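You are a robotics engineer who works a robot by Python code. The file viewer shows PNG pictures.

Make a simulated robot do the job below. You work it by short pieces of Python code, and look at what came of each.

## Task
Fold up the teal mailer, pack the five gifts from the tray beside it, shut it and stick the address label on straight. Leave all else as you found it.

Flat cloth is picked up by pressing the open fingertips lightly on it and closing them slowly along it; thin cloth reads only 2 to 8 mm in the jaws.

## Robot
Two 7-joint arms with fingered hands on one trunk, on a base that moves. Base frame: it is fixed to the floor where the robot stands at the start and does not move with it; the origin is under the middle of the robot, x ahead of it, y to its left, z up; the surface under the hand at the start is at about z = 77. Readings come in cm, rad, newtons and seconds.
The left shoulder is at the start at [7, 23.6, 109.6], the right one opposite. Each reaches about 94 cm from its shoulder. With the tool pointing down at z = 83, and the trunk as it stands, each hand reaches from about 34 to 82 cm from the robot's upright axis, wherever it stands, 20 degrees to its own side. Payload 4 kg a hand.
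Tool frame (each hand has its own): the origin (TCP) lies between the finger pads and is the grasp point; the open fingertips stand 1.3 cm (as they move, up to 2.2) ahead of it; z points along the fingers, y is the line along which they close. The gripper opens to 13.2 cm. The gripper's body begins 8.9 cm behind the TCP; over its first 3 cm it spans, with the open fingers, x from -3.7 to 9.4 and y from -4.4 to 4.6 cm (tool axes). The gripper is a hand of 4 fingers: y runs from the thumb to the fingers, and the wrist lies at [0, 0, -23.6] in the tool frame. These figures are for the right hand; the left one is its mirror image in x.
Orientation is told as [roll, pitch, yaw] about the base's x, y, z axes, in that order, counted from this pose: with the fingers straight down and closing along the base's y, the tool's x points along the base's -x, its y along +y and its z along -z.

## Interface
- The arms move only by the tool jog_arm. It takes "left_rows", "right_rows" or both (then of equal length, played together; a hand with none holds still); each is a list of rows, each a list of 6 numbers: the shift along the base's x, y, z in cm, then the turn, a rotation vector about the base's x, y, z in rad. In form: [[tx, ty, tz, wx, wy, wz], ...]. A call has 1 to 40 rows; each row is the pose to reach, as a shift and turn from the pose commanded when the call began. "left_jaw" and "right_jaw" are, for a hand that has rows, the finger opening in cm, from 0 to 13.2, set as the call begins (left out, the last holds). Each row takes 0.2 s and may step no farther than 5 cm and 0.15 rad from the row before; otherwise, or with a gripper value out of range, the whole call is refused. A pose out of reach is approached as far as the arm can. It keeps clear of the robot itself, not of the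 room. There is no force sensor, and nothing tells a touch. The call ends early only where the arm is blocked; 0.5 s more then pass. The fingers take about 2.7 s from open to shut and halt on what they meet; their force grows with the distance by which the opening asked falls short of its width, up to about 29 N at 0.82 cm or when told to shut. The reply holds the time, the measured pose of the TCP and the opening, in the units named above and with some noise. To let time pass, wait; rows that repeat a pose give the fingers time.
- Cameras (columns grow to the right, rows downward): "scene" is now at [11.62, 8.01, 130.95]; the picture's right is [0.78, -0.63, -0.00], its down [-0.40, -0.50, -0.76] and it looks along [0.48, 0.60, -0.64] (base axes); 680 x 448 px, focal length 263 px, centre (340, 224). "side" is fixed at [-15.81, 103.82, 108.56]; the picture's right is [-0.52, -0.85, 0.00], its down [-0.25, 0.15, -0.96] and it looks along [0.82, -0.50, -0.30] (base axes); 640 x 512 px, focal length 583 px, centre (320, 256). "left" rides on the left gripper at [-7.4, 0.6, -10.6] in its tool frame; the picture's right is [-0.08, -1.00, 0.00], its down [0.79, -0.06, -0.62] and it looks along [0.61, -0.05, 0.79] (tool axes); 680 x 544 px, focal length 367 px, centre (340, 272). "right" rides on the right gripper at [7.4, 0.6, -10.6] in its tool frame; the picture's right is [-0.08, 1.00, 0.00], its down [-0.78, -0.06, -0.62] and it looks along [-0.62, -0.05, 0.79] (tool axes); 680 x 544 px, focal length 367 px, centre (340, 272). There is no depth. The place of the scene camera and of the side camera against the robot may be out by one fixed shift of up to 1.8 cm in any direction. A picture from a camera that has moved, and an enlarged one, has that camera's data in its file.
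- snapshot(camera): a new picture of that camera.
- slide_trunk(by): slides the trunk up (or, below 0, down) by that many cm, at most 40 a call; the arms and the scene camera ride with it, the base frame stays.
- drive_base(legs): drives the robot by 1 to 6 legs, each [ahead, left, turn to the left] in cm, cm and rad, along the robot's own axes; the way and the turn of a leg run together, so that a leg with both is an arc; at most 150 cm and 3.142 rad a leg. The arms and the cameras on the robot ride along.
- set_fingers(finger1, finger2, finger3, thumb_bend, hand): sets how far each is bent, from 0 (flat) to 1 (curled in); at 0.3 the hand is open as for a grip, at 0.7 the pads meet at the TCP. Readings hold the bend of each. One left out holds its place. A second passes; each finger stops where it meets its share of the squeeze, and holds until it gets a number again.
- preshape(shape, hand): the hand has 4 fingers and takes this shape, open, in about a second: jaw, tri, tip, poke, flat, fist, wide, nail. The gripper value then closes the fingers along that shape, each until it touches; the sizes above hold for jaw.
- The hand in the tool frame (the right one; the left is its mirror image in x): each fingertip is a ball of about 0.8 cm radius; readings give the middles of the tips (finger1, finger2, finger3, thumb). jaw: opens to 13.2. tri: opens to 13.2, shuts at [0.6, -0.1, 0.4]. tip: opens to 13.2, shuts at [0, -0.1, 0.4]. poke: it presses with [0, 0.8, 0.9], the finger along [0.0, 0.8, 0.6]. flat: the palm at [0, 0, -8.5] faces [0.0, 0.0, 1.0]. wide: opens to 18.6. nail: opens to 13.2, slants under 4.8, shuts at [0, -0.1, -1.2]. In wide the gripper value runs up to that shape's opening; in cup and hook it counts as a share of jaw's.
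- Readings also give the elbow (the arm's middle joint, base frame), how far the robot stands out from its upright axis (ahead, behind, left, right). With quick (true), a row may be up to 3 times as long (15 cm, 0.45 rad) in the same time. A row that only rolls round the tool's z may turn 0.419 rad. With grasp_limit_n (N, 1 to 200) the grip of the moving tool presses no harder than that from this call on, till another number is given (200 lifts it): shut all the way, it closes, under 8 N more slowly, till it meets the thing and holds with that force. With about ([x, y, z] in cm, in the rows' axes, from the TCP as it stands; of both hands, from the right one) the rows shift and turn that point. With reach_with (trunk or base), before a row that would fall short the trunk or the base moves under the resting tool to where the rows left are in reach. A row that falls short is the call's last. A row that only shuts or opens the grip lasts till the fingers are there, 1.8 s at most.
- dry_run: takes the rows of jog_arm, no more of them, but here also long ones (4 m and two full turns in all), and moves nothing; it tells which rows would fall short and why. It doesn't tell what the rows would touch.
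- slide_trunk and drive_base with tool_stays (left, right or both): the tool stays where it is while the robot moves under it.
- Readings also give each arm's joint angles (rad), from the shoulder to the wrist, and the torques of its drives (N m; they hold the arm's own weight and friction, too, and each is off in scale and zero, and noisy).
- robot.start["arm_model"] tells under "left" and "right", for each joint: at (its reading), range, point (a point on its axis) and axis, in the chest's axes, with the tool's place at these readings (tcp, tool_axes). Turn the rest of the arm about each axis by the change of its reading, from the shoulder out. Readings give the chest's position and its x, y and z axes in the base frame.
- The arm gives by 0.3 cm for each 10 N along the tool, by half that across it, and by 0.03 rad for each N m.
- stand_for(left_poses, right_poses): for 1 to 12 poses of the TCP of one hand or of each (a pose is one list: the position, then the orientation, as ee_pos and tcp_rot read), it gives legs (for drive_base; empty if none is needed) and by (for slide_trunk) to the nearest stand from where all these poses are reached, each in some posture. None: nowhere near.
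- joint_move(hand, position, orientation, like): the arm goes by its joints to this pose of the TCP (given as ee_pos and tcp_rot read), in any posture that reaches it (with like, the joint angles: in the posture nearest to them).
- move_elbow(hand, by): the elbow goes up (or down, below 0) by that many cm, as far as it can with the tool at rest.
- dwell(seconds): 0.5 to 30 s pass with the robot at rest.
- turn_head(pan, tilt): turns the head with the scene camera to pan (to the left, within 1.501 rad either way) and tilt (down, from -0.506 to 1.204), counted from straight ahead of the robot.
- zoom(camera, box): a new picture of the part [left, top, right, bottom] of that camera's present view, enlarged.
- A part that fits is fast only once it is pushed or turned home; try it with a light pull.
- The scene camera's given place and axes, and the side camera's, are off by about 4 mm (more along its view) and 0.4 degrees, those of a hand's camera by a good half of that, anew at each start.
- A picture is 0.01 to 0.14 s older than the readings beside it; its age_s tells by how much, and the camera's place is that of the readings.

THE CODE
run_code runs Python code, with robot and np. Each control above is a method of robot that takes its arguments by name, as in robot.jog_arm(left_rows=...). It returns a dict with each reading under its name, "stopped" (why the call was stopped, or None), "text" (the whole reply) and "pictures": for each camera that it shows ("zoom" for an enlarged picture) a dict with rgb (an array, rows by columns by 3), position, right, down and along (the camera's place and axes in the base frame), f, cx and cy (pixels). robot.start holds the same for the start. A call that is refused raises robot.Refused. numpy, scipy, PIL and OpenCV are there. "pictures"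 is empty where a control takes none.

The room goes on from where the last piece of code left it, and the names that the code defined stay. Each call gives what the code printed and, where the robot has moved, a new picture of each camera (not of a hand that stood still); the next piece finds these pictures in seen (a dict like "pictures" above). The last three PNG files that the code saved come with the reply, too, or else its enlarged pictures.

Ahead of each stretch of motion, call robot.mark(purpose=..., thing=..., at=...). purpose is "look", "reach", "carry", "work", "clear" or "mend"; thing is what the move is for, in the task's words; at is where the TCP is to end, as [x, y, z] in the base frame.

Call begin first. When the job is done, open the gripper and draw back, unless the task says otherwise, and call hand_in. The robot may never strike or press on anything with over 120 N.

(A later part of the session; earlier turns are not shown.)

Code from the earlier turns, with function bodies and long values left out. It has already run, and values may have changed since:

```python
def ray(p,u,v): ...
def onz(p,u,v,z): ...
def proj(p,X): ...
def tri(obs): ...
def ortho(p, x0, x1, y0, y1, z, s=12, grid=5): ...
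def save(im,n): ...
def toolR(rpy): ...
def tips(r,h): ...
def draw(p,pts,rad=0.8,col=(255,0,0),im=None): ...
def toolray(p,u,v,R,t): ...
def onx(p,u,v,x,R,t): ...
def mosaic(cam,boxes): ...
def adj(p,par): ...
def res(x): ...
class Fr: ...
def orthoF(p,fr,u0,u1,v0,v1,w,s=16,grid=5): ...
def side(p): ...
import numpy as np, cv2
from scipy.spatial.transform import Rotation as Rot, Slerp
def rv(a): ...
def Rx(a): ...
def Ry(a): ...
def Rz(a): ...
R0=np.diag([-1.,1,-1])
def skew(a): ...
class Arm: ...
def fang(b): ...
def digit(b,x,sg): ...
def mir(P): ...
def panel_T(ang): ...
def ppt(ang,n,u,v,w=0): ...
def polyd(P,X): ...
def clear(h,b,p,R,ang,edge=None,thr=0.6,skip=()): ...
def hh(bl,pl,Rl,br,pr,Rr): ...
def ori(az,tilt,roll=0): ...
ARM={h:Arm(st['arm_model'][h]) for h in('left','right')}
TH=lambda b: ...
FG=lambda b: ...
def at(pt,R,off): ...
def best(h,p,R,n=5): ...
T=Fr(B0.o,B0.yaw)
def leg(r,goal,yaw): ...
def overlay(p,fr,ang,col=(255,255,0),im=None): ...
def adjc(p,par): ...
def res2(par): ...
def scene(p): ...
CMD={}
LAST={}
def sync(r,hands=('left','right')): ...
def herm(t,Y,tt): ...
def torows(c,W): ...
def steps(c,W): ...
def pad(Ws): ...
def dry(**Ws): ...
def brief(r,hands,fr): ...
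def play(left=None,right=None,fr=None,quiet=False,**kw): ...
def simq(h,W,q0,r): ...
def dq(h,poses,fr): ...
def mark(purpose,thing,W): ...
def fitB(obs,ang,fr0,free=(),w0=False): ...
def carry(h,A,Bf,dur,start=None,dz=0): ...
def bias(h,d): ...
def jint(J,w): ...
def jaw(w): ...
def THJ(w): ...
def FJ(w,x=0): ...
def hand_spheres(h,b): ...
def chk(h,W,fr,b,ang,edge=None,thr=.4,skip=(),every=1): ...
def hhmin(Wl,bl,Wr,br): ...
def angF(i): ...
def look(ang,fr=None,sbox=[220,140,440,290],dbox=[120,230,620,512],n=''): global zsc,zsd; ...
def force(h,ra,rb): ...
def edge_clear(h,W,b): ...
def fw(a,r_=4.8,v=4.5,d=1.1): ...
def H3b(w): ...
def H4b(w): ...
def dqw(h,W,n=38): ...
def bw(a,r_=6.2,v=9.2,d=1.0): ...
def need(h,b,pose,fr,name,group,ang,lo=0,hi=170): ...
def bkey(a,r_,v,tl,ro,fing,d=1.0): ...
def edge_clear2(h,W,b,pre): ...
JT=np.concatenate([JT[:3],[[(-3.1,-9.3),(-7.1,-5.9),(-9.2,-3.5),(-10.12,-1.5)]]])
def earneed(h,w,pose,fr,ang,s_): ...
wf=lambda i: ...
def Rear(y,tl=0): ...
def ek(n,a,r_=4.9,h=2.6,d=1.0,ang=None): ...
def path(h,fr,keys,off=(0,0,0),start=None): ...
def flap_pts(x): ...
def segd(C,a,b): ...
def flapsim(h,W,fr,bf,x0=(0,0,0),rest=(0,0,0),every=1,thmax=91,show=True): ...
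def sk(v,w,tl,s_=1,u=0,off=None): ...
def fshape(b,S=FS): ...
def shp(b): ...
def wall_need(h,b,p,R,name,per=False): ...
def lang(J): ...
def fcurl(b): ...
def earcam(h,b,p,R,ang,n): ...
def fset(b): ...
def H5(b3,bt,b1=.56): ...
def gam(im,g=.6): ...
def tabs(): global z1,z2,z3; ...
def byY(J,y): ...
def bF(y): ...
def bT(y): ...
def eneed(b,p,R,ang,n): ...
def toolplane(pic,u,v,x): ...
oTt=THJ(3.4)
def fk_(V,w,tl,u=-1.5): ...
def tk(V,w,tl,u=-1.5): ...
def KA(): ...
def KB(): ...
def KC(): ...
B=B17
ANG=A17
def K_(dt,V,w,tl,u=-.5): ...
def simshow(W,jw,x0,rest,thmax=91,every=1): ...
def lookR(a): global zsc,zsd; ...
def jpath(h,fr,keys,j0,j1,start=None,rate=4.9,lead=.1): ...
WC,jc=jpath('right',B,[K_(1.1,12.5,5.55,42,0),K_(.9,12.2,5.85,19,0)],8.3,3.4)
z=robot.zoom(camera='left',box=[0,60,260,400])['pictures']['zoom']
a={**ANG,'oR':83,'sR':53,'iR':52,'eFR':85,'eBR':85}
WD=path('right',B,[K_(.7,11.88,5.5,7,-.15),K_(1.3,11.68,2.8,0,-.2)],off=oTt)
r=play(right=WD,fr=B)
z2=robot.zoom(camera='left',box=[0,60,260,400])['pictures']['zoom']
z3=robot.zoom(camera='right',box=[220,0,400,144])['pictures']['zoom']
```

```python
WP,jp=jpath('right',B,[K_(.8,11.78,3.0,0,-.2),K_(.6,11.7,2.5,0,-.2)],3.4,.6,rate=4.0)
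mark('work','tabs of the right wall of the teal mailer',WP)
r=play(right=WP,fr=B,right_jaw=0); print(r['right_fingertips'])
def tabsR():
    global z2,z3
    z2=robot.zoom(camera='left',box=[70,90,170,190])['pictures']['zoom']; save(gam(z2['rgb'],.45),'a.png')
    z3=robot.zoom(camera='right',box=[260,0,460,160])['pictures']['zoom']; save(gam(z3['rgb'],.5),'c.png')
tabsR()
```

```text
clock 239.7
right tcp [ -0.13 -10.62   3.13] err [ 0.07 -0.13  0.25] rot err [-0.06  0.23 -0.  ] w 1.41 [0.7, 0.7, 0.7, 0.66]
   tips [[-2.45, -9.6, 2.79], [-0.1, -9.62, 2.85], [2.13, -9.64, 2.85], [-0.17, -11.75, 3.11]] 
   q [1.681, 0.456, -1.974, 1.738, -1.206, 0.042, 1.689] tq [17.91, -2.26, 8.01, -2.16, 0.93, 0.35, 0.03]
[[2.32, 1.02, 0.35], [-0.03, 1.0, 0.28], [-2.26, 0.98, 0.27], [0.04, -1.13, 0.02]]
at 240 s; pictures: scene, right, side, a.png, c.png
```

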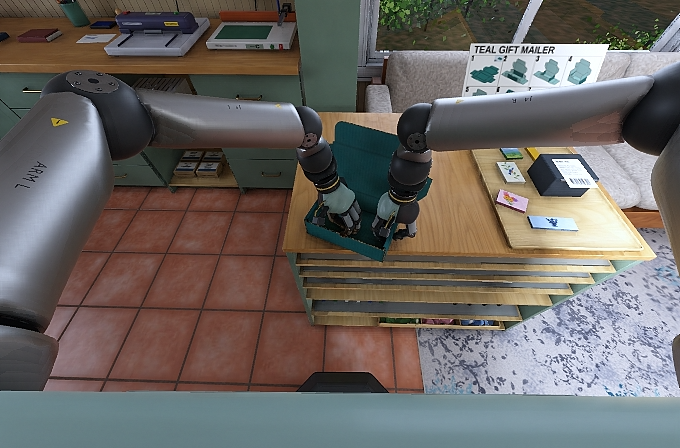

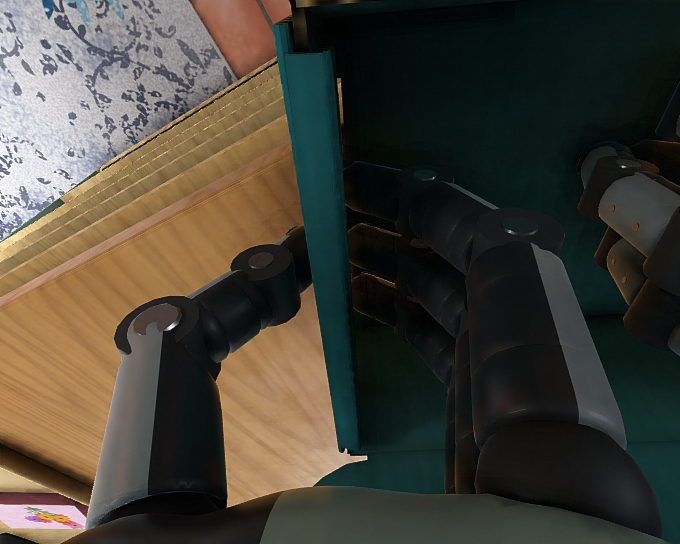

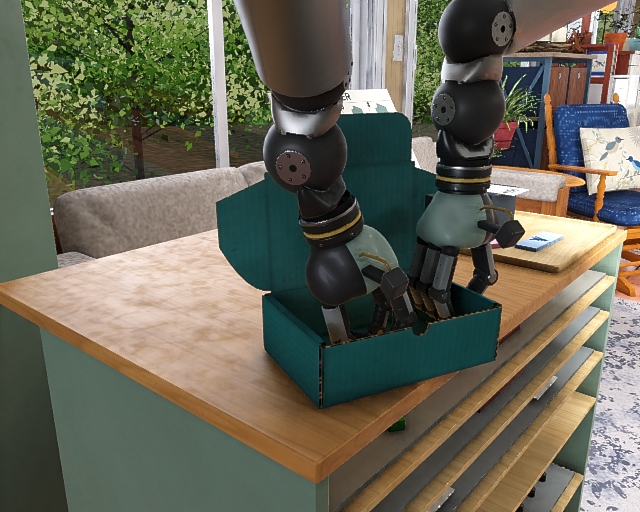

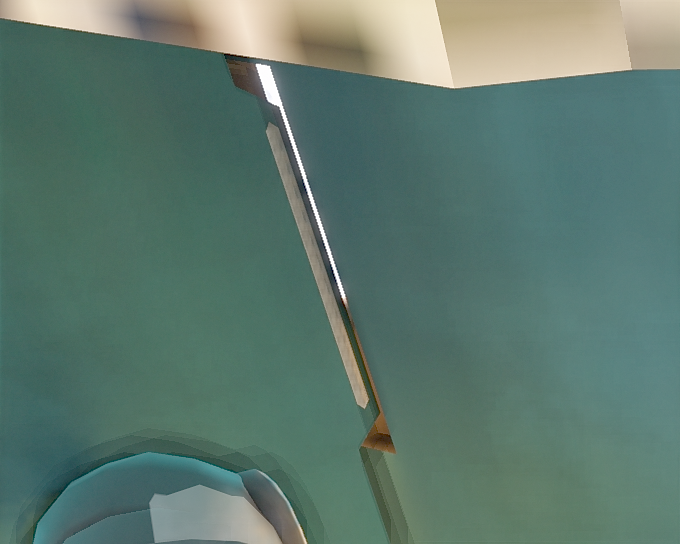

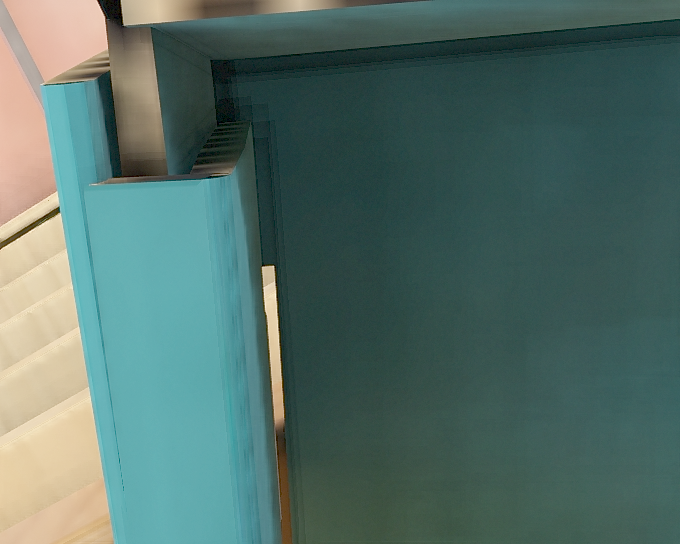

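```python
Wq=path('right',B,[(.8,B.l(CMD['right'][0])+[0,.1,-.2],None)])
r=play(right=Wq,fr=B,right_jaw=2.2); print(r['right_fingertips'])
tabsR()
pr=robot.snapshot(camera='right')['pictures']['right']
z4=robot.zoom(camera='right',box=[280,400,400,496])['pictures']['zoom']; save(gam(z4['rgb'],.5),'b.png')
```

```text
clock 244.6
right tcp [ -0.04 -10.34   2.67] err [ 0.16  0.05 -0.01] rot err [-0.11  0.34 -0.  ] w 2.04 [0.67, 0.67, 0.67, 0.64]
   tips [[-2.37, -8.94, 2.24], [-0.06, -9.02, 2.32], [2.28, -9.1, 2.38], [-0.04, -12.0, 2.5]] 
   q [1.674, 0.449, -1.976, 1.726, -1.204, 0.038, 1.684] tq [18.56, -0.82, 7.1, -2.77, 0.12, 0.17, 0.03]
[[2.33, 1.41, 0.44], [0.02, 1.33, 0.35], [-2.32, 1.25, 0.27], [0.0, -1.66, 0.17]]
at 245 s; pictures: scene, right, side, a.png, c.png, b.png
```

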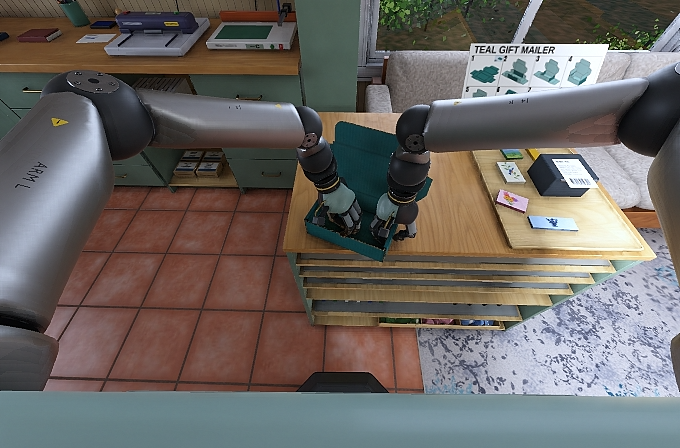

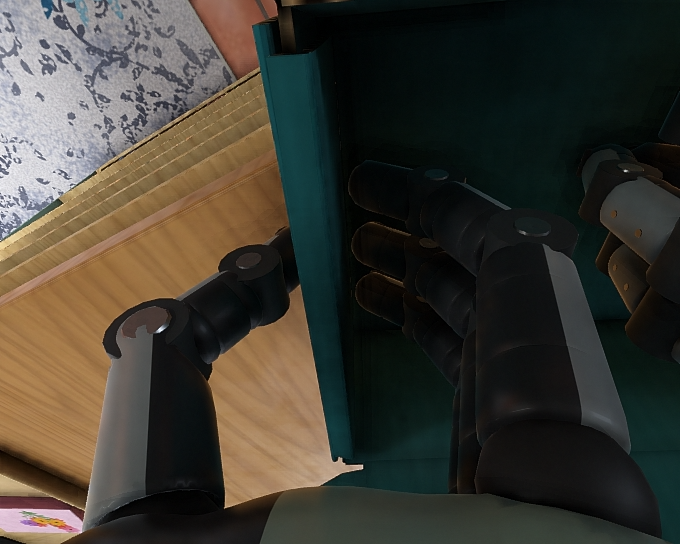

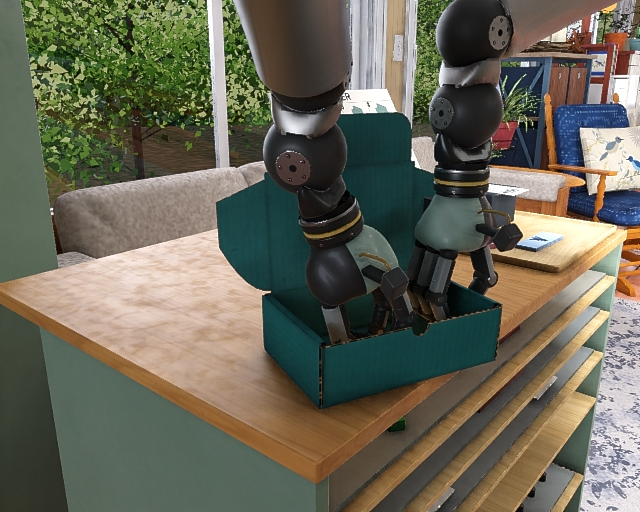

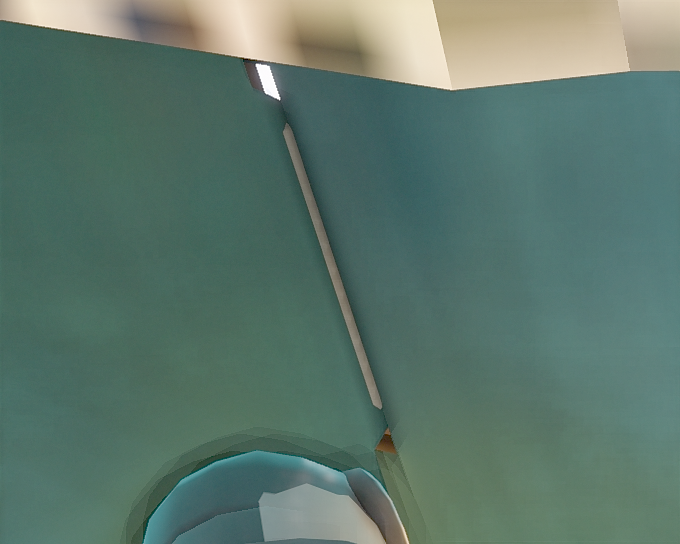

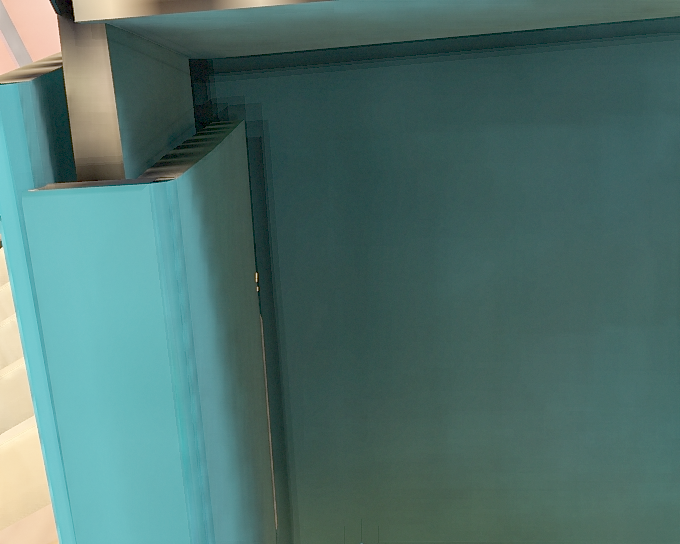

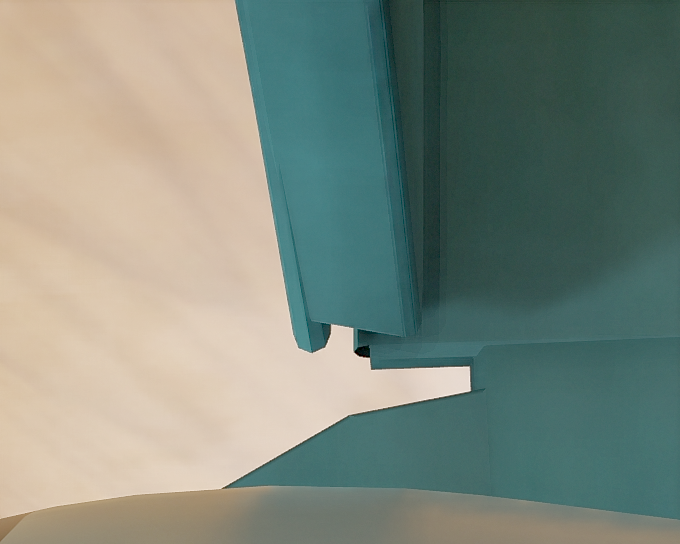

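```python
e=[B.l(onz(z,u,v,84.05)).round(2) for z,u,v in((z3,175,182),(z3,25,192),(z4,415,335),(z4,310,320))]; print(e)
vi=(e[0][1]+e[2][1])/2; uc=(e[0][0]+e[2][0])/2; print(vi,uc)
R0R=ori(90,0); yF=1.7
vt=vi-0.05-yF
Wp=path('right',B,[(.4,(0,-10.55,3.8),R0R),(.7,(0,-10.8,8.7),R0R),(.5,(uc,vt+.1,9.5),R0R),(.4,(uc,vt,8.7),R0R),(1.1,(uc,vt,7.05),R0R)])
print(dqw('right',Wp))
mark('work','tabs of the right wall of the teal mailer',Wp)
r=play(right=Wp,fr=B); print(r['right_fingertips'])
tabsR()
```

```text
[array([ -6.75, -10.25,   7.05]), array([ -6.77, -10.9 ,   7.05]), array([  5.64, -10.34,   7.05]), array([  5.4 , -10.97,   7.05])]
-10.295 -0.5550000000000002
('every row is in reach', 1)
clock 250.9
right tcp [ -0.36 -11.49   7.56] err [0.19 0.55 0.51] rot err [ 0.63  0.52 -0.06] w 2.16 [0.65, 0.63, 0.62, 0.64]
   tips [[-2.76, -9.81, 7.21], [-0.34, -9.45, 7.02], [1.94, -9.44, 6.94], [-0.39, -13.48, 7.2]] 
   q [1.791, 0.504, -1.984, 1.824, -1.218, 0.117, 1.719] tq [11.73, -0.15, 1.45, -1.53, -1.26, 0.41, 0.03]
[[2.4, 1.67, 0.39], [-0.02, 2.03, 0.56], [-2.3, 2.05, 0.62], [0.02, -1.99, 0.34]]
at 251 s; pictures: scene, right, side, a.png, c.png
```

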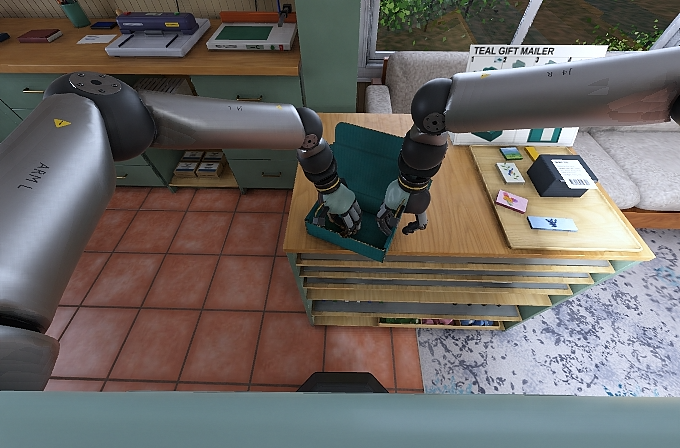

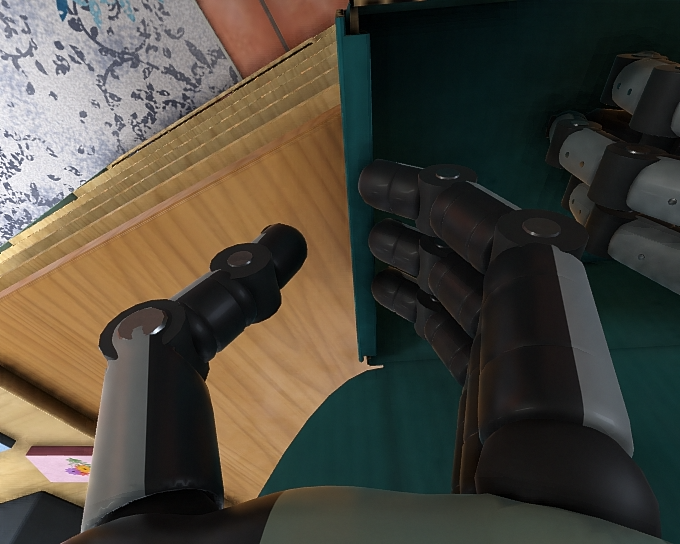

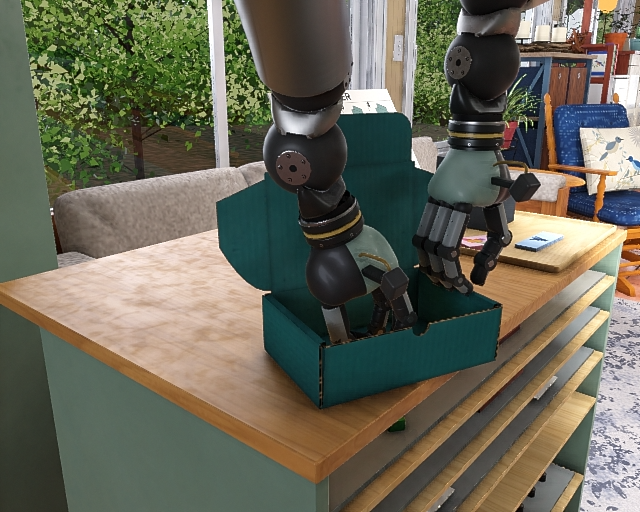

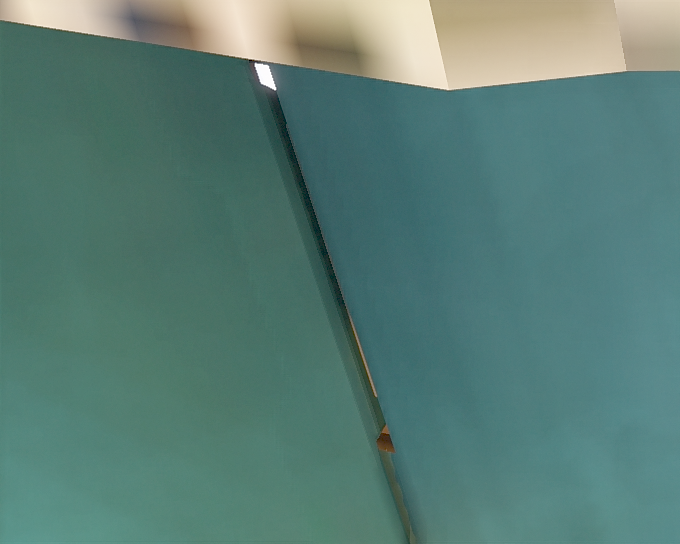

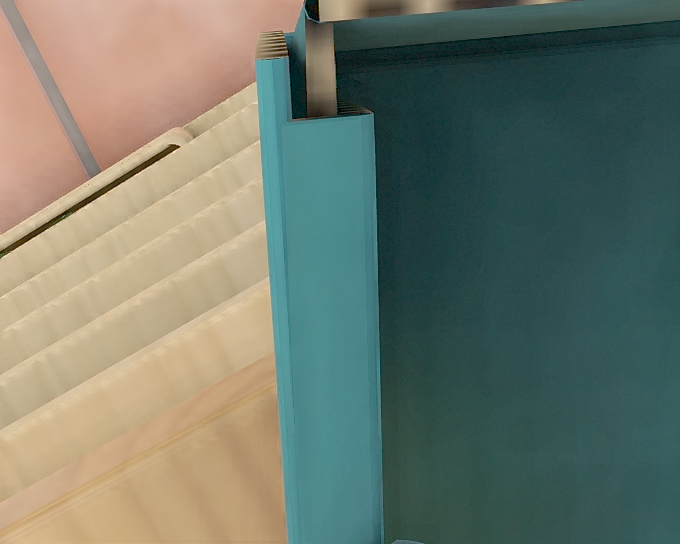

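```python
zt=scene(robot.zoom(camera="scene",box=[470,135,640,255])['pictures']['zoom']); save(zt['rgb'],'a.png')
zt2=side(robot.zoom(camera="side",box=[430,170,630,290])['pictures']['zoom']); save(zt2['rgb'],'b.png')
zc=scene(robot.zoom(camera="scene",box=[450,40,620,150])['pictures']['zoom']); save(zc['rgb'],'c.png')
```

```text
at 254 s; pictures: a.png, b.png, c.png
```

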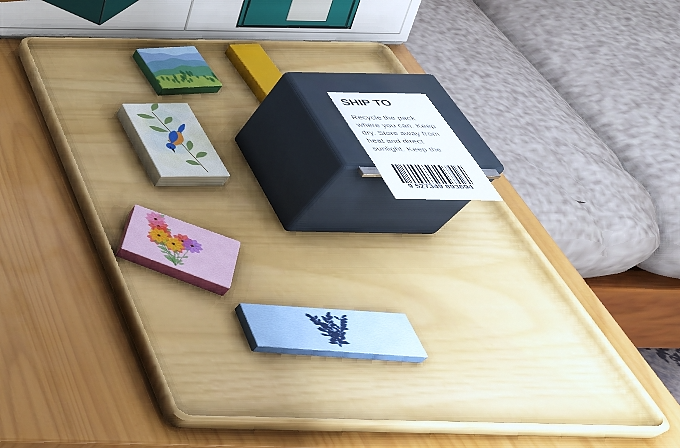

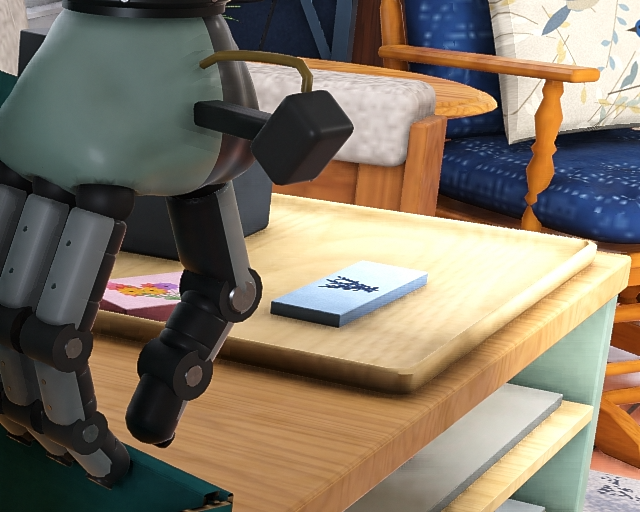

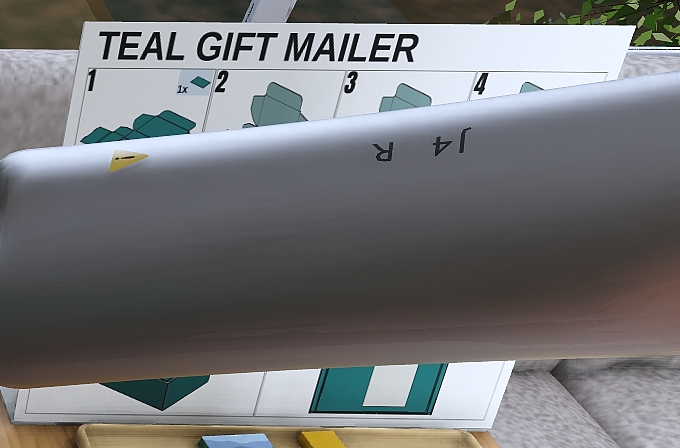

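```python
for n,(a,b) in {'blueTopA':((240,303),(271,302)),'blueTopB':((257,347),(340,314)),'blueTopC':((427,356),(427,272)),'blueBotB':((251,350),(340,326)),'trayFL':((172,423),(408,376)),'trayFR':((668,430),(595,245))}.items():
    X=tri([(zt,*a),(zt2,*b)]) ; print(n,T.l(X[0] if isinstance(X,tuple) else X).round(2))
def onT(p,pts,w): return np.array([T.l(onz(p,u,v,77+w)) for u,v in pts]).round(1)
G0={'blue':[(240,303),(403,313),(427,356),(257,347)],'pink':[(136,204),(240,241),(229,289),(120,250)],'bird':[(123,103),(187,104),(229,176),(162,177)],'land':[(137,48),(196,46),(221,85),(161,87)],'yel':[(229,43),(258,43),(281,75),(266,95)]}
for n,P in G0.items():
    Q=onT(zt,P,1.8)[:,:2]; print(n,Q.tolist(),Q.mean(0).round(1),np.linalg.norm(Q-np.roll(Q,1,0),axis=1).round(1))
print('tray',onT(zt,[(22,40),(385,45),(668,430),(172,423)],1.2).tolist())
print('disp foot',onT(zt,[(236,140),(286,231),(436,233)],.6).tolist())
print('label',onT(zt,[(328,92),(428,93),(501,201),(396,199)],8.0).tolist())
print('card',onT(zt,[(0,36),(405,43)],0).tolist())
```

```text
blueTopA [-15.19 -47.48   0.9 ]
blueTopB [-19.29 -47.     1.05]
blueTopC [-19.87 -59.24   0.95]
blueBotB [-19.28 -46.94   0.45]
trayFL [-25.88 -38.37   1.11]
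trayFR [-25.65 -73.2    0.73]
blue [[-16.0, -46.7], [-16.7, -58.5], [-20.6, -58.3], [-20.0, -46.3]] [-18.3 -52.4] [ 4.  11.8  3.9 12. ]
pink [[-6.0, -42.3], [-9.8, -49.1], [-14.6, -46.4], [-10.9, -39.4]] [-10.3 -44.3] [5.7 7.8 5.5 7.9]
bird [[6.2, -45.2], [6.2, -50.8], [-2.6, -51.0], [-2.9, -45.4]] [  1.7 -48.1] [9.1 5.6 8.8 5.6]
land [[13.8, -49.0], [14.2, -54.6], [8.8, -54.8], [8.4, -49.3]] [ 11.3 -51.9] [5.4 5.6 5.4 5.5]
yel [[14.7, -57.8], [14.8, -60.5], [10.2, -60.7], [7.5, -58.3]] [ 11.8 -59.3] [7.2 2.7 4.6 3.6]
tray [[15.6, -39.1, 1.2], [15.5, -73.0, 1.2], [-26.2, -72.5, 1.2], [-26.2, -38.3, 1.2]]
disp foot [[3.0, -54.5, 0.6], [-7.6, -54.4, 0.6], [-7.6, -66.4, 0.6]]
label [[0.6, -56.7, 8.0], [0.7, -64.6, 8.0], [-11.1, -63.9, 8.0], [-11.0, -56.4, 8.0]]
card [[17.7, -38.0, 0.0], [17.3, -76.7, 0.0]]
at 254 s; pictures: none, as the robot has not moved
```

```python
r0=LAST['r']; print(r0['chest position'],r0['robot x, y, heading'])
def chest_at(uv,z,yaw=0):
    f=Fr(T.w([uv[0],uv[1],0]),T.yaw+yaw); return np.array([*f.o[:2],z])+f.R@np.array([-.1,.3,0]),f.R
def reach(h,poses,uv,z,q0=None,fr=None):
    c,C=chest_at(uv,z); A=ARM[h]; q=np.array(q0 if q0 is not None else r0[h+'_joint angles'],float); out=[]
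    for p,R in poses:
        pw,Rw=(fr or T).w(p),(fr or T).R@R
        q,e=A.ik(C.T@(pw-c),C.T@Rw,q,it=150); out.append((round(float(e),2),round(float(A.margin(q).min()),2),q.round(2).tolist()))
    return out
print(ARM['right'].lo,ARM['right'].hi)
PK=[((-17.3,-53,1.2),ori(180,0)),((-9.5,-45,1.2),ori(60,0)),((2.5,-48.8,1.2),ori(180,0)),((11.5,-52.4,1.2),ori(90,0)),((10.5,-60,1.2),ori(90,0)),((-6,-20,1.5),ori(90,0)),((-6,-20,1.5),ori(180,0))]
for uv,z in(((-60.5,-24),119.4),((-60.5,-24),112),((-63,-26),112)):
    print(uv,z); 
    for x in reach('right',PK,uv,z): print('  ',x)
```

```text
[-21.25, 51.63, 119.44] [-20.98, 51.34, 0.347]
[-1.15 -0.4  -2.57  0.03 -1.47 -2.01 -3.  ] [2.97 2.57 2.57 2.51 1.47 2.01 3.  ]
(-60.5, -24) 119.4
   (0.0, 0.2, [1.6, 1.0, -1.93, 2.02, -1.27, -0.13, -0.57])
   (0.0, 0.24, [1.62, 0.67, -1.95, 1.74, -1.23, -0.02, 1.59])
   (0.0, 0.23, [1.59, 0.48, -1.96, 1.14, -1.23, 0.17, -0.89])
   (4.18, 0.0, [1.52, 0.08, -2.57, 0.37, -0.93, 0.91, 0.64])
   (4.0, 0.0, [1.51, 0.2, -2.57, 0.36, -0.93, 0.92, 0.52])
   (0.0, 0.25, [1.61, -0.03, -1.96, 1.23, -1.21, 0.17, 1.28])
   (0.0, 0.27, [1.62, -0.04, -1.98, 1.23, -1.2, 0.18, -0.28])
(-60.5, -24) 112
   (0.0, 0.14, [1.87, 1.0, -2.03, 2.11, -1.32, 0.04, -0.49])
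   (0.0, 0.21, [1.84, 0.67, -2.02, 1.83, -1.25, 0.14, 1.66])
   (0.0, 0.2, [1.77, 0.49, -2.05, 1.24, -1.26, 0.29, -0.82])
   (0.0, 0.0, [1.68, 0.12, -2.56, 0.5, -1.08, 0.89, 0.55])
   (0.32, 0.0, [1.67, 0.23, -2.57, 0.47, -1.1, 0.89, 0.42])
   (0.0, 0.27, [1.8, -0.02, -2.0, 1.33, -1.2, 0.33, 1.37])
   (0.0, 0.28, [1.81, -0.03, -2.02, 1.34, -1.19, 0.34, -0.2])
(-63, -26) 112
   (0.0, 0.17, [1.87, 0.9, -2.03, 2.03, -1.29, 0.07, -0.48])
   (0.0, 0.22, [1.83, 0.58, -2.02, 1.72, -1.24, 0.17, 1.64])
   (0.0, 0.2, [1.75, 0.38, -2.07, 1.07, -1.27, 0.35, -0.87])
   (18.3, 0.0, [1.66, 0.03, -2.57, 0.41, -0.81, 1.13, 0.81])
   (17.34, 0.0, [1.66, 0.14, -2.57, 0.4, -0.85, 1.12, 0.66])
   (0.0, 0.24, [1.77, -0.12, -2.02, 1.13, -1.22, 0.38, 1.27])
   (0.0, 0.26, [1.78, -0.12, -2.03, 1.14, -1.21, 0.39, -0.29])
at 254 s; pictures: none, as the robot has not moved
```

```python
def reach2(h,p,R,uv,z,yaw=0,seeds=None):
    c,C=chest_at(uv,z,yaw); A=ARM[h]; best=None
    for q0 in seeds or ([1.6,.3,-2,1,-1.1,.4,.6],[.3,.3,-.6,1,-.3,1.2,0.]):
        q,e=A.ik(C.T@(T.w(p)-c),C.T@T.R@R,q0,it=200); k=(round(float(e),1),-round(float(A.margin(q).min()),2),q.round(2).tolist())
        best=k if best is None or k<best else best
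    return best
for uv,z,yw in(((-59.5,-24),112,0),((-59.5,-24),106,0),((-59.5,-30),110,0),((-59.5,-30),110,.15),((-59.5,-24),110,.15),((-59.5,-36),110,0)):
    print(uv,z,yw,[reach2('right',*P,uv,z,yw) for P in PK[3:5]])
def rpy(R): return Rot.from_matrix(R@R0.T).as_euler('xyz')
print(rpy(CMD['right'][1]),r0['right_tcp_rot'])
s_=robot.stand_for(right_poses=[[*map(float,T.w(p)),*map(float,rpy(T.R@R))] for p,R in PK]); print(s_['text'])
```

```text
(-59.5, -24) 112 0 [(0.0, -0.18, [1.68, 0.17, -2.38, 0.52, -1.21, 0.73, 0.45]), (0.0, -0.17, [1.67, 0.28, -2.39, 0.51, -1.22, 0.73, 0.32])]
(-59.5, -24) 106 0 [(0.0, -0.11, [1.8, 0.16, -2.45, 0.59, -1.25, 0.82, 0.45]), (0.0, -0.09, [1.79, 0.27, -2.48, 0.56, -1.26, 0.82, 0.32])]
(-59.5, -30) 110 0 [(0.0, -0.21, [1.72, 0.09, -2.36, 0.57, -1.24, 0.72, 0.54]), (0.0, -0.16, [1.72, 0.25, -2.24, 0.6, -1.31, 0.6, 0.38])]
(-59.5, -30) 110 0.15 [(0.0, -0.14, [1.76, 0.46, -2.1, 0.9, -1.32, 0.41, 0.59]), (0.0, -0.13, [1.77, 0.61, -2.1, 0.94, -1.34, 0.38, 0.48])]
(-59.5, -24) 110 0.15 [(0.0, -0.13, [1.76, 0.55, -2.11, 0.86, -1.34, 0.41, 0.47]), (0.0, -0.11, [1.76, 0.66, -2.11, 0.82, -1.36, 0.39, 0.32])]
(-59.5, -36) 110 0 [(0.0, -0.15, [1.73, -0.02, -2.42, 0.57, -1.18, 0.79, 0.68]), (0.0, -0.16, [1.72, 0.18, -2.2, 0.65, -1.31, 0.57, 0.49])]
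[ 0.    0.   -0.07] [0.011, 0.009, -0.072]
legs: [[15.0, -37.5, 0.0], [0.0, 0.0, 0.524]]
by: 0.0
at 256 s; pictures: scene, right, side
```

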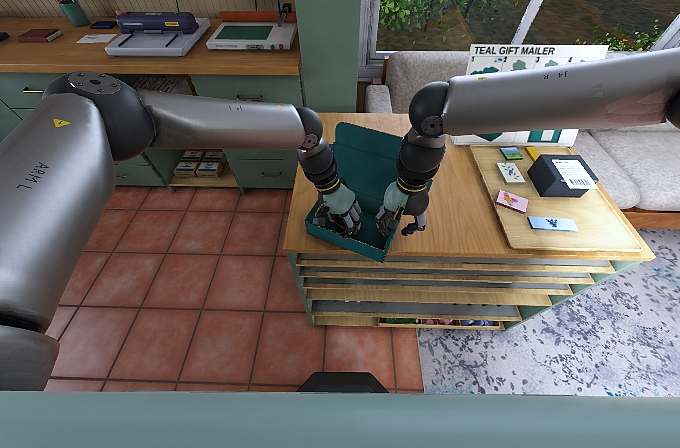

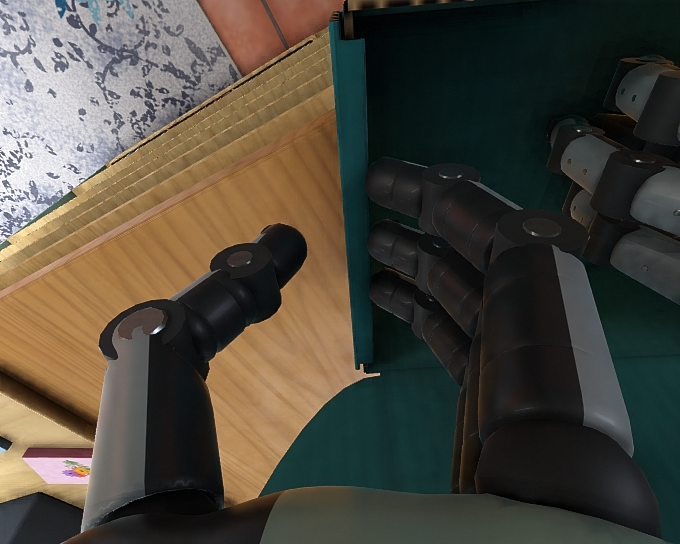

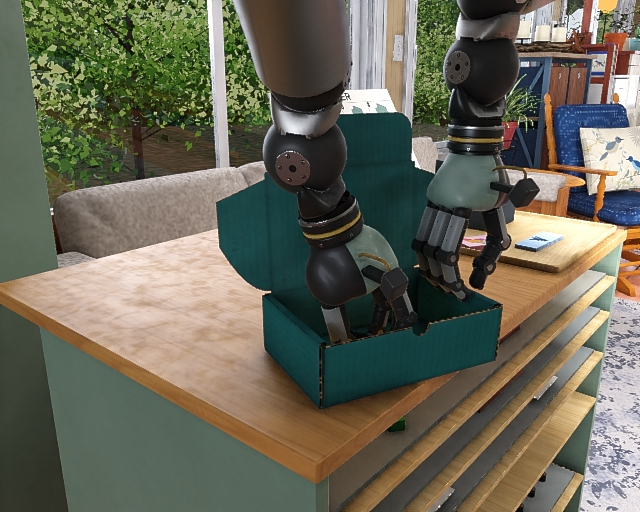

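```python
STAND=np.array([-62,-32.]); SYAW=.26
print([reach2('right',*P,STAND,119.4,SYAW)[:2] for P in PK[:5]])
BP=Fr(T.w([STAND[0]+55*np.cos(SYAW),STAND[1]+55*np.sin(SYAW),0]),T.yaw+SYAW)
Wr=path('right',B,[(.5,(-.2,-10.9,7.3),R0R),(1.0,(0,-10.6,4.4),R0R)])
pl0=B.l(CMD['left'][0]); Rl0=B.R.T@CMD['left'][1]
Wl=path('left',T,[(.5,T.l(B.w(pl0+[0,0,.7])),None),(1.0,T.l(B.w(pl0+[-1,2.5,10.5])),None),(1.7,(-33,29,20),ori(-90,10))])
chk('left',Wl[2:],B,0,{**ANG,'oR':90,'sR':90,'iR':90,'eFR':90,'eBR':90},thr=.8,skip=('base',))
print(dqw('left',Wl),hhmin(Wl,0,Wr,3.8))
robot.mark(purpose='reach',thing='right wall of the teal mailer',at=[float(x) for x in Wr[-1][0]])
r=play(left=Wl,right=Wr,fr=B,right_jaw=3.8,left_jaw=2.0)
ANG={**ANG,'oR':90,'sR':90,'iR':90,'eFR':90,'eBR':90}
zsc=scene(robot.zoom(camera="scene",box=[290,170,430,282])['pictures']['zoom']); save(overlay(zsc,B,ANG,im=gam(zsc['rgb'])),'a.png')
```

```text
[(0.0, -0.16), (0.0, -0.22), (0.0, -0.23), (0.0, -0.19), (0.0, -0.19)]
left 0 {'table': ('thT', 0.35)}
('every row is in reach', 1) ((3.4, 'f2m', 'f3m'), 4)
clock 262.1
left tcp [-22.74  19.43  20.17] err [0.02 0.1  0.17] rot err [-0.   -0.06 -0.28] w 2.14 [0.64, 0.64, 0.64, 0.63]
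   tips [[-24.13, 16.83, 19.97], [-22.0, 17.72, 19.91], [-19.89, 18.59, 20.06], [-23.5, 21.22, 19.55]] 
   q [2.187, 1.031, -2.023, 2.225, -1.286, 0.365, 1.173] tq [12.68, -5.05, 9.41, -0.32, 0.37, 0.24, -0.04]
right tcp [  0.24 -10.4    4.41] err [0.24 0.2  0.01] rot err [-0.29  0.23  0.06] w 3.79 [0.59, 0.58, 0.58, 0.59]
   tips [[-2.08, -7.7, 3.88], [0.26, -7.72, 3.9], [2.49, -7.71, 3.88], [0.25, -13.2, 4.0]] 
   q [1.733, 0.449, -2.016, 1.747, -1.18, 0.082, 1.7] tq [19.24, 0.12, 6.86, -2.51, -0.42, 0.33, 0.09]
at 262 s; pictures: scene, right, left, side, a.png
```

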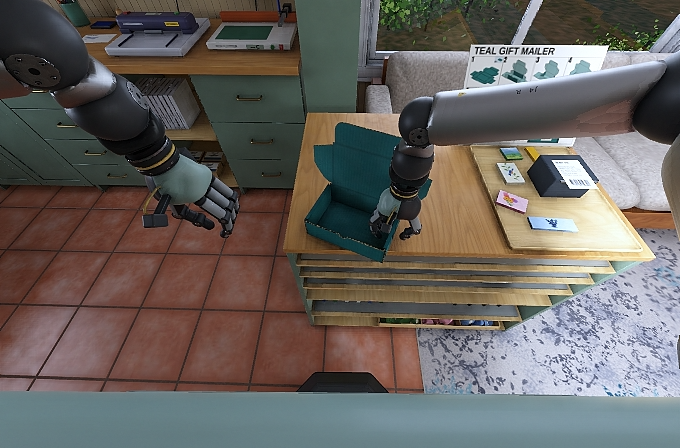

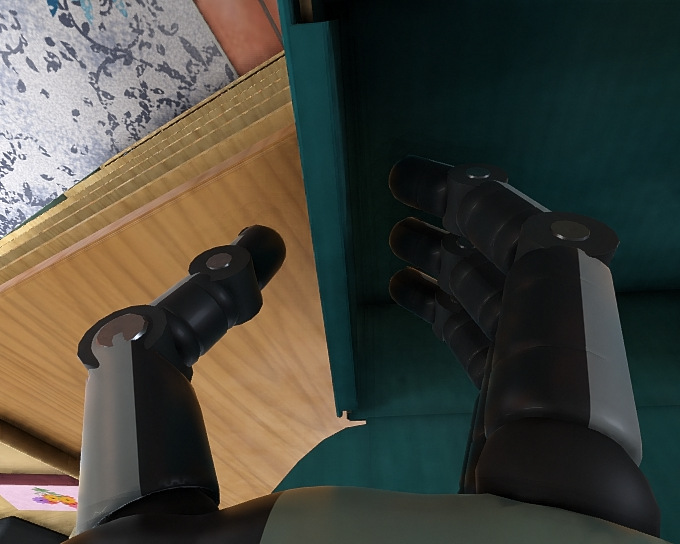

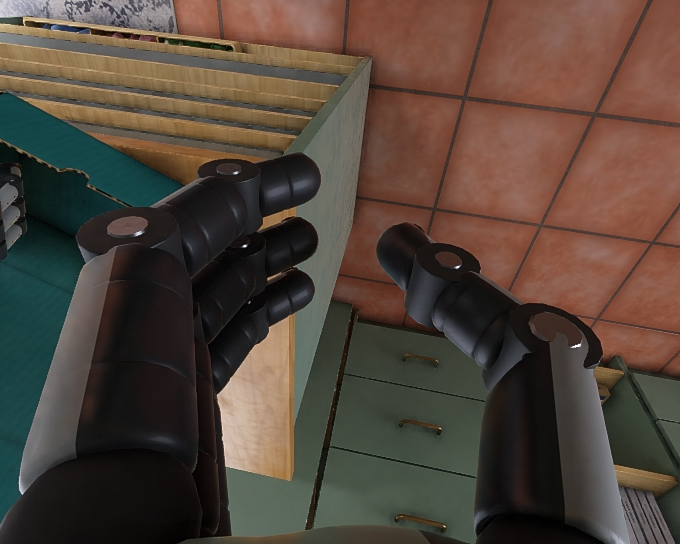

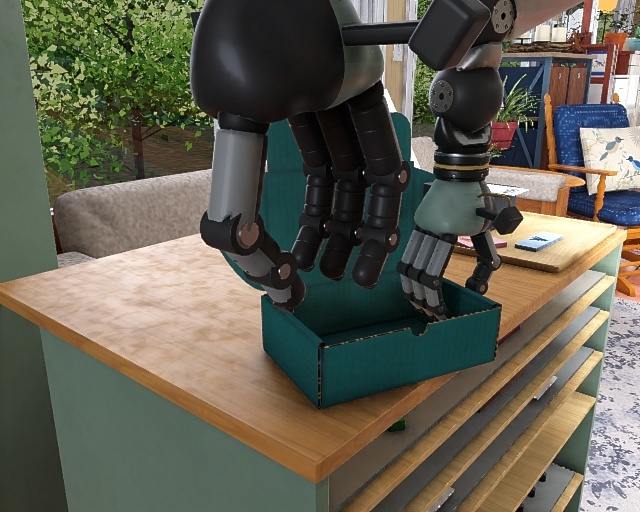

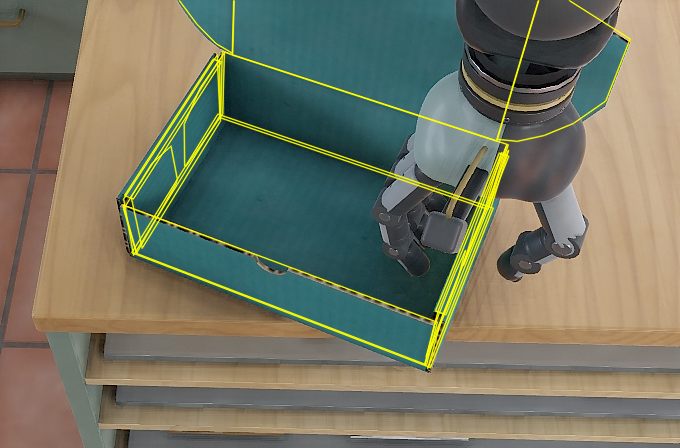

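```python
Wg=path('right',B,[(.4,(-.2,-10.85,4.4),R0R)])
r=play(right=Wg,fr=B,right_jaw=0,grasp_limit_n=20,quiet=True)
if r['right_width']>1.6: r=play(right=[Wg[-1]],fr=B,quiet=True)
print(r['right_width'],r['right_fingertips'])
Wc=carry('right',B,BP,3.6); t=dqw('right',Wc); print(t)
if t[0].startswith('every') and r['right_width']<1.7:
    mark('carry','teal mailer',Wc)
    r=play(right=Wc,fr=BP)
    zsc=scene(robot.zoom(camera="scene",box=[340,130,500,258])['pictures']['zoom']); save(overlay(zsc,BP,ANG,im=gam(zsc['rgb'])),'a.png')
```

```text
0.39 [[2.26, 1.15, 0.65], [0.0, 1.12, 0.62], [-2.3, 1.11, 0.61], [-0.01, -1.35, 0.41]]
('every row is in reach', 1)
clock 268.4
right tcp [ -0.13 -10.82   4.31] err [ 0.07  0.03 -0.09] rot err [-0.4   0.29 -0.37] w 0.58 [0.69, 0.69, 0.69, 0.68]
   tips [[-2.41, -9.77, 3.8], [-0.2, -9.78, 3.85], [2.19, -9.91, 3.81], [-0.14, -12.04, 3.97]] 
   q [1.67, 0.407, -2.227, 0.805, -1.166, 0.476, 0.23] tq [23.31, -0.49, 3.31, -5.67, -0.46, 0.15, 0.09]
at 268 s; pictures: scene, right, side, a.png
```

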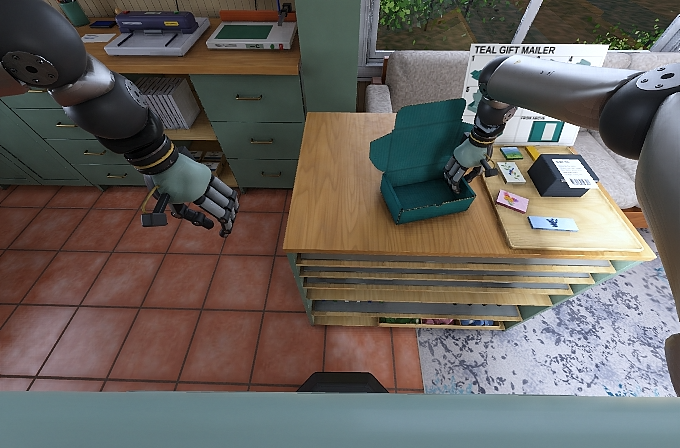

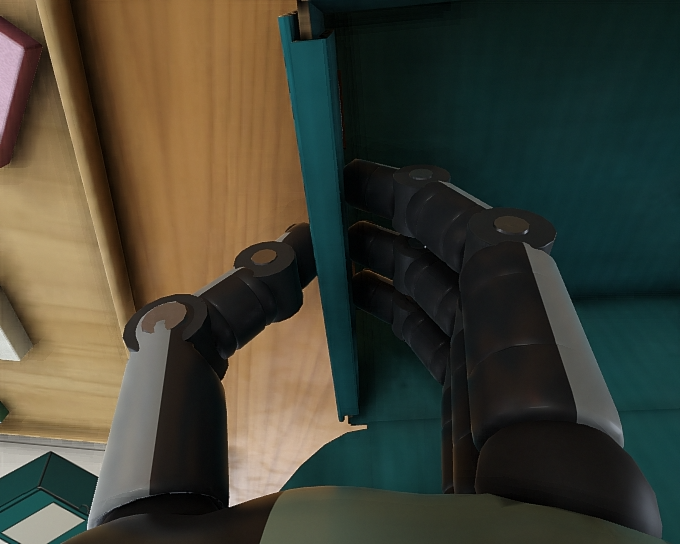

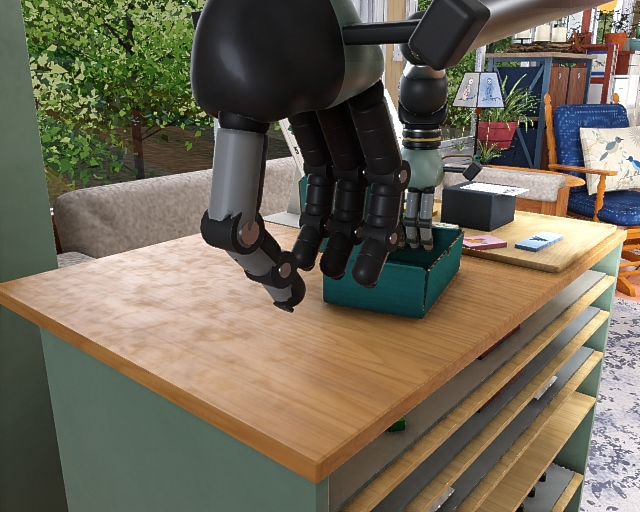

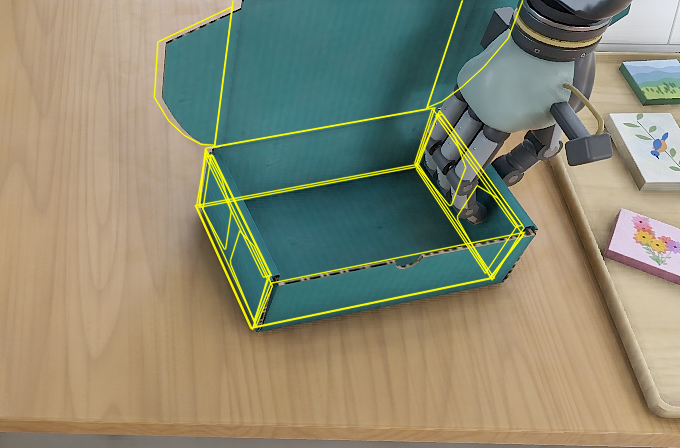

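```python
B=BP
p0=B.l(CMD['right'][0])
Wr=path('right',T,[(.5,T.l(B.w(p0+[0,.1,.4])),None),(.8,T.l(B.w(p0+[-1,0,6.5])),None),(1.7,(-31,-30,21),ori(90+45,0))])
print(dqw('right',Wr)); chk('right',Wr[2:],B,4.0,ANG,thr=.5)
mark('clear','teal mailer',Wr)
r=play(right=Wr,fr=T,right_jaw=4.5,quiet=True)
lg=leg(r,T.w([*STAND,0]),T.yaw+SYAW); print(lg)
robot.mark(purpose='reach',thing='gifts on the tray',at=[float(x) for x in T.w([-11,-55,21])])
r=robot.drive_base(legs=[lg]); print(r['stopped'],r['robot x, y, heading'],T.l(np.r_[r['robot x, y, heading'][:2],77]),r['chest position'],r['clock'])
sync(r); LAST['r']=r; brief(r,('left','right'),T)
```

```text
('every row is in reach', 1)
[7.661417291938866, -37.508357081099554, 0.24441966374691382]
None [2.59, 21.84, 0.589] [-62.02 -31.55   0.  ] [1.59, 23.58, 119.63] 276.0
left tcp [-27.51   2.5   20.28] err [0. 0. 0.] rot err [0. 0. 0.] w 2.14 [0.64, 0.64, 0.64, 0.63]
   tips [[-29.29, 0.14, 20.09], [-27.05, 0.7, 20.03], [-24.83, 1.23, 20.17], [-27.99, 4.38, 19.65]] 
   q [2.19, 0.974, -2.014, 2.231, -1.272, 0.372, 1.236] tq [12.92, -4.0, 8.92, -0.82, 0.24, 0.17, -0.14]
right tcp [-11.11 -54.06  21.15] err [0. 0. 0.] rot err [0. 0. 0.] w 4.44 [0.56, 0.57, 0.56, 0.56]
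   tips [[-14.84, -54.47, 20.64], [-13.71, -52.54, 20.59], [-12.61, -50.49, 20.67], [-8.38, -55.61, 20.81]] 
   q [2.4, 1.121, -2.292, 2.087, -1.438, 0.316, 0.096] tq [10.36, -9.15, 6.63, -4.42, -0.26, 0.38, 0.1]
at 276 s; pictures: scene, right, left, side
```

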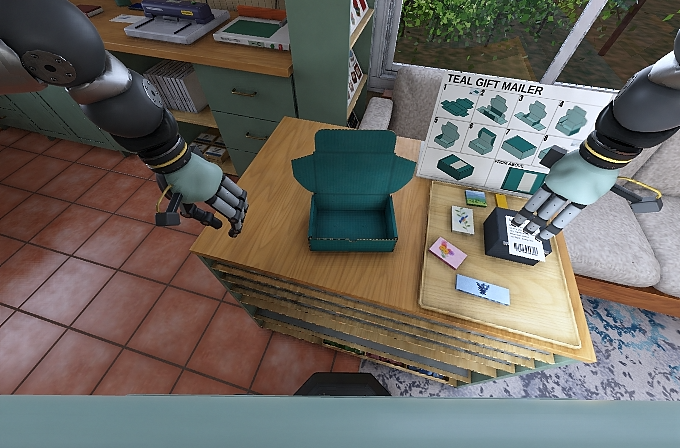

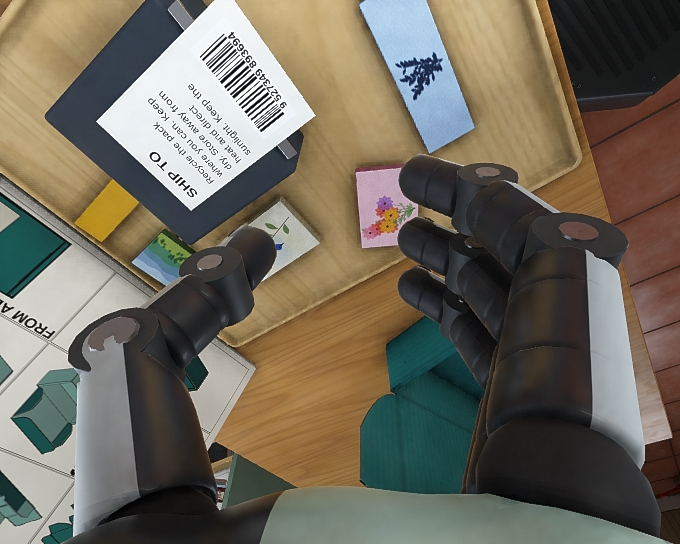

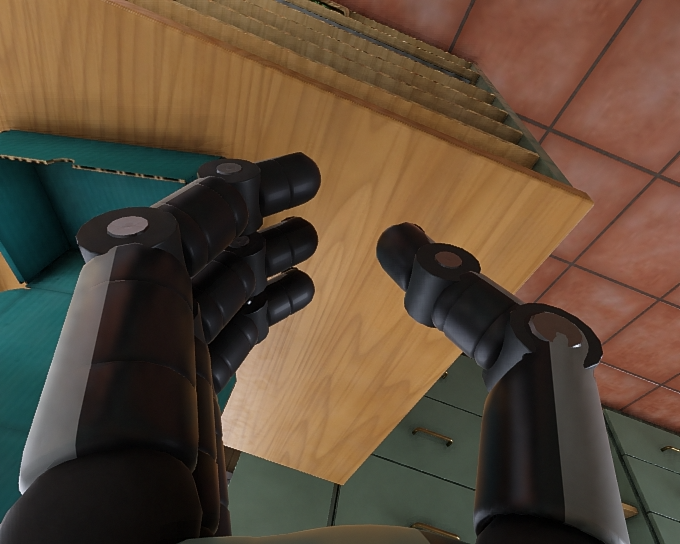

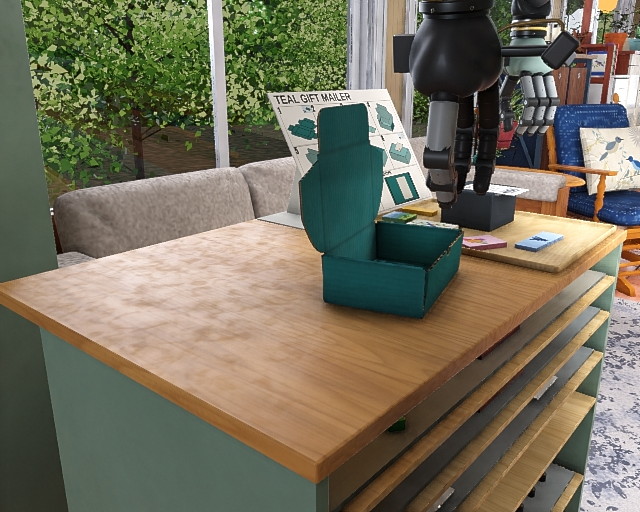

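```python
pr=seen['right']
zt=scene(robot.zoom(camera="scene",box=[415,180,565,320])['pictures']['zoom']); save(zt['rgb'],'a.png')
zb=scene(robot.zoom(camera="scene",box=[300,185,406,260])['pictures']['zoom']); save(overlay(zb,B,ANG,im=gam(zb['rgb'],.5)) if False else gam(zb['rgb'],.5),'b.png')
zt2=side(robot.zoom(camera="side",box=[375,170,575,290])['pictures']['zoom']); save(zt2['rgb'],'c.png')
print(zt['rgb'].shape)
```

```text
(448, 680, 3)
at 276 s; pictures: a.png, b.png, c.png
```

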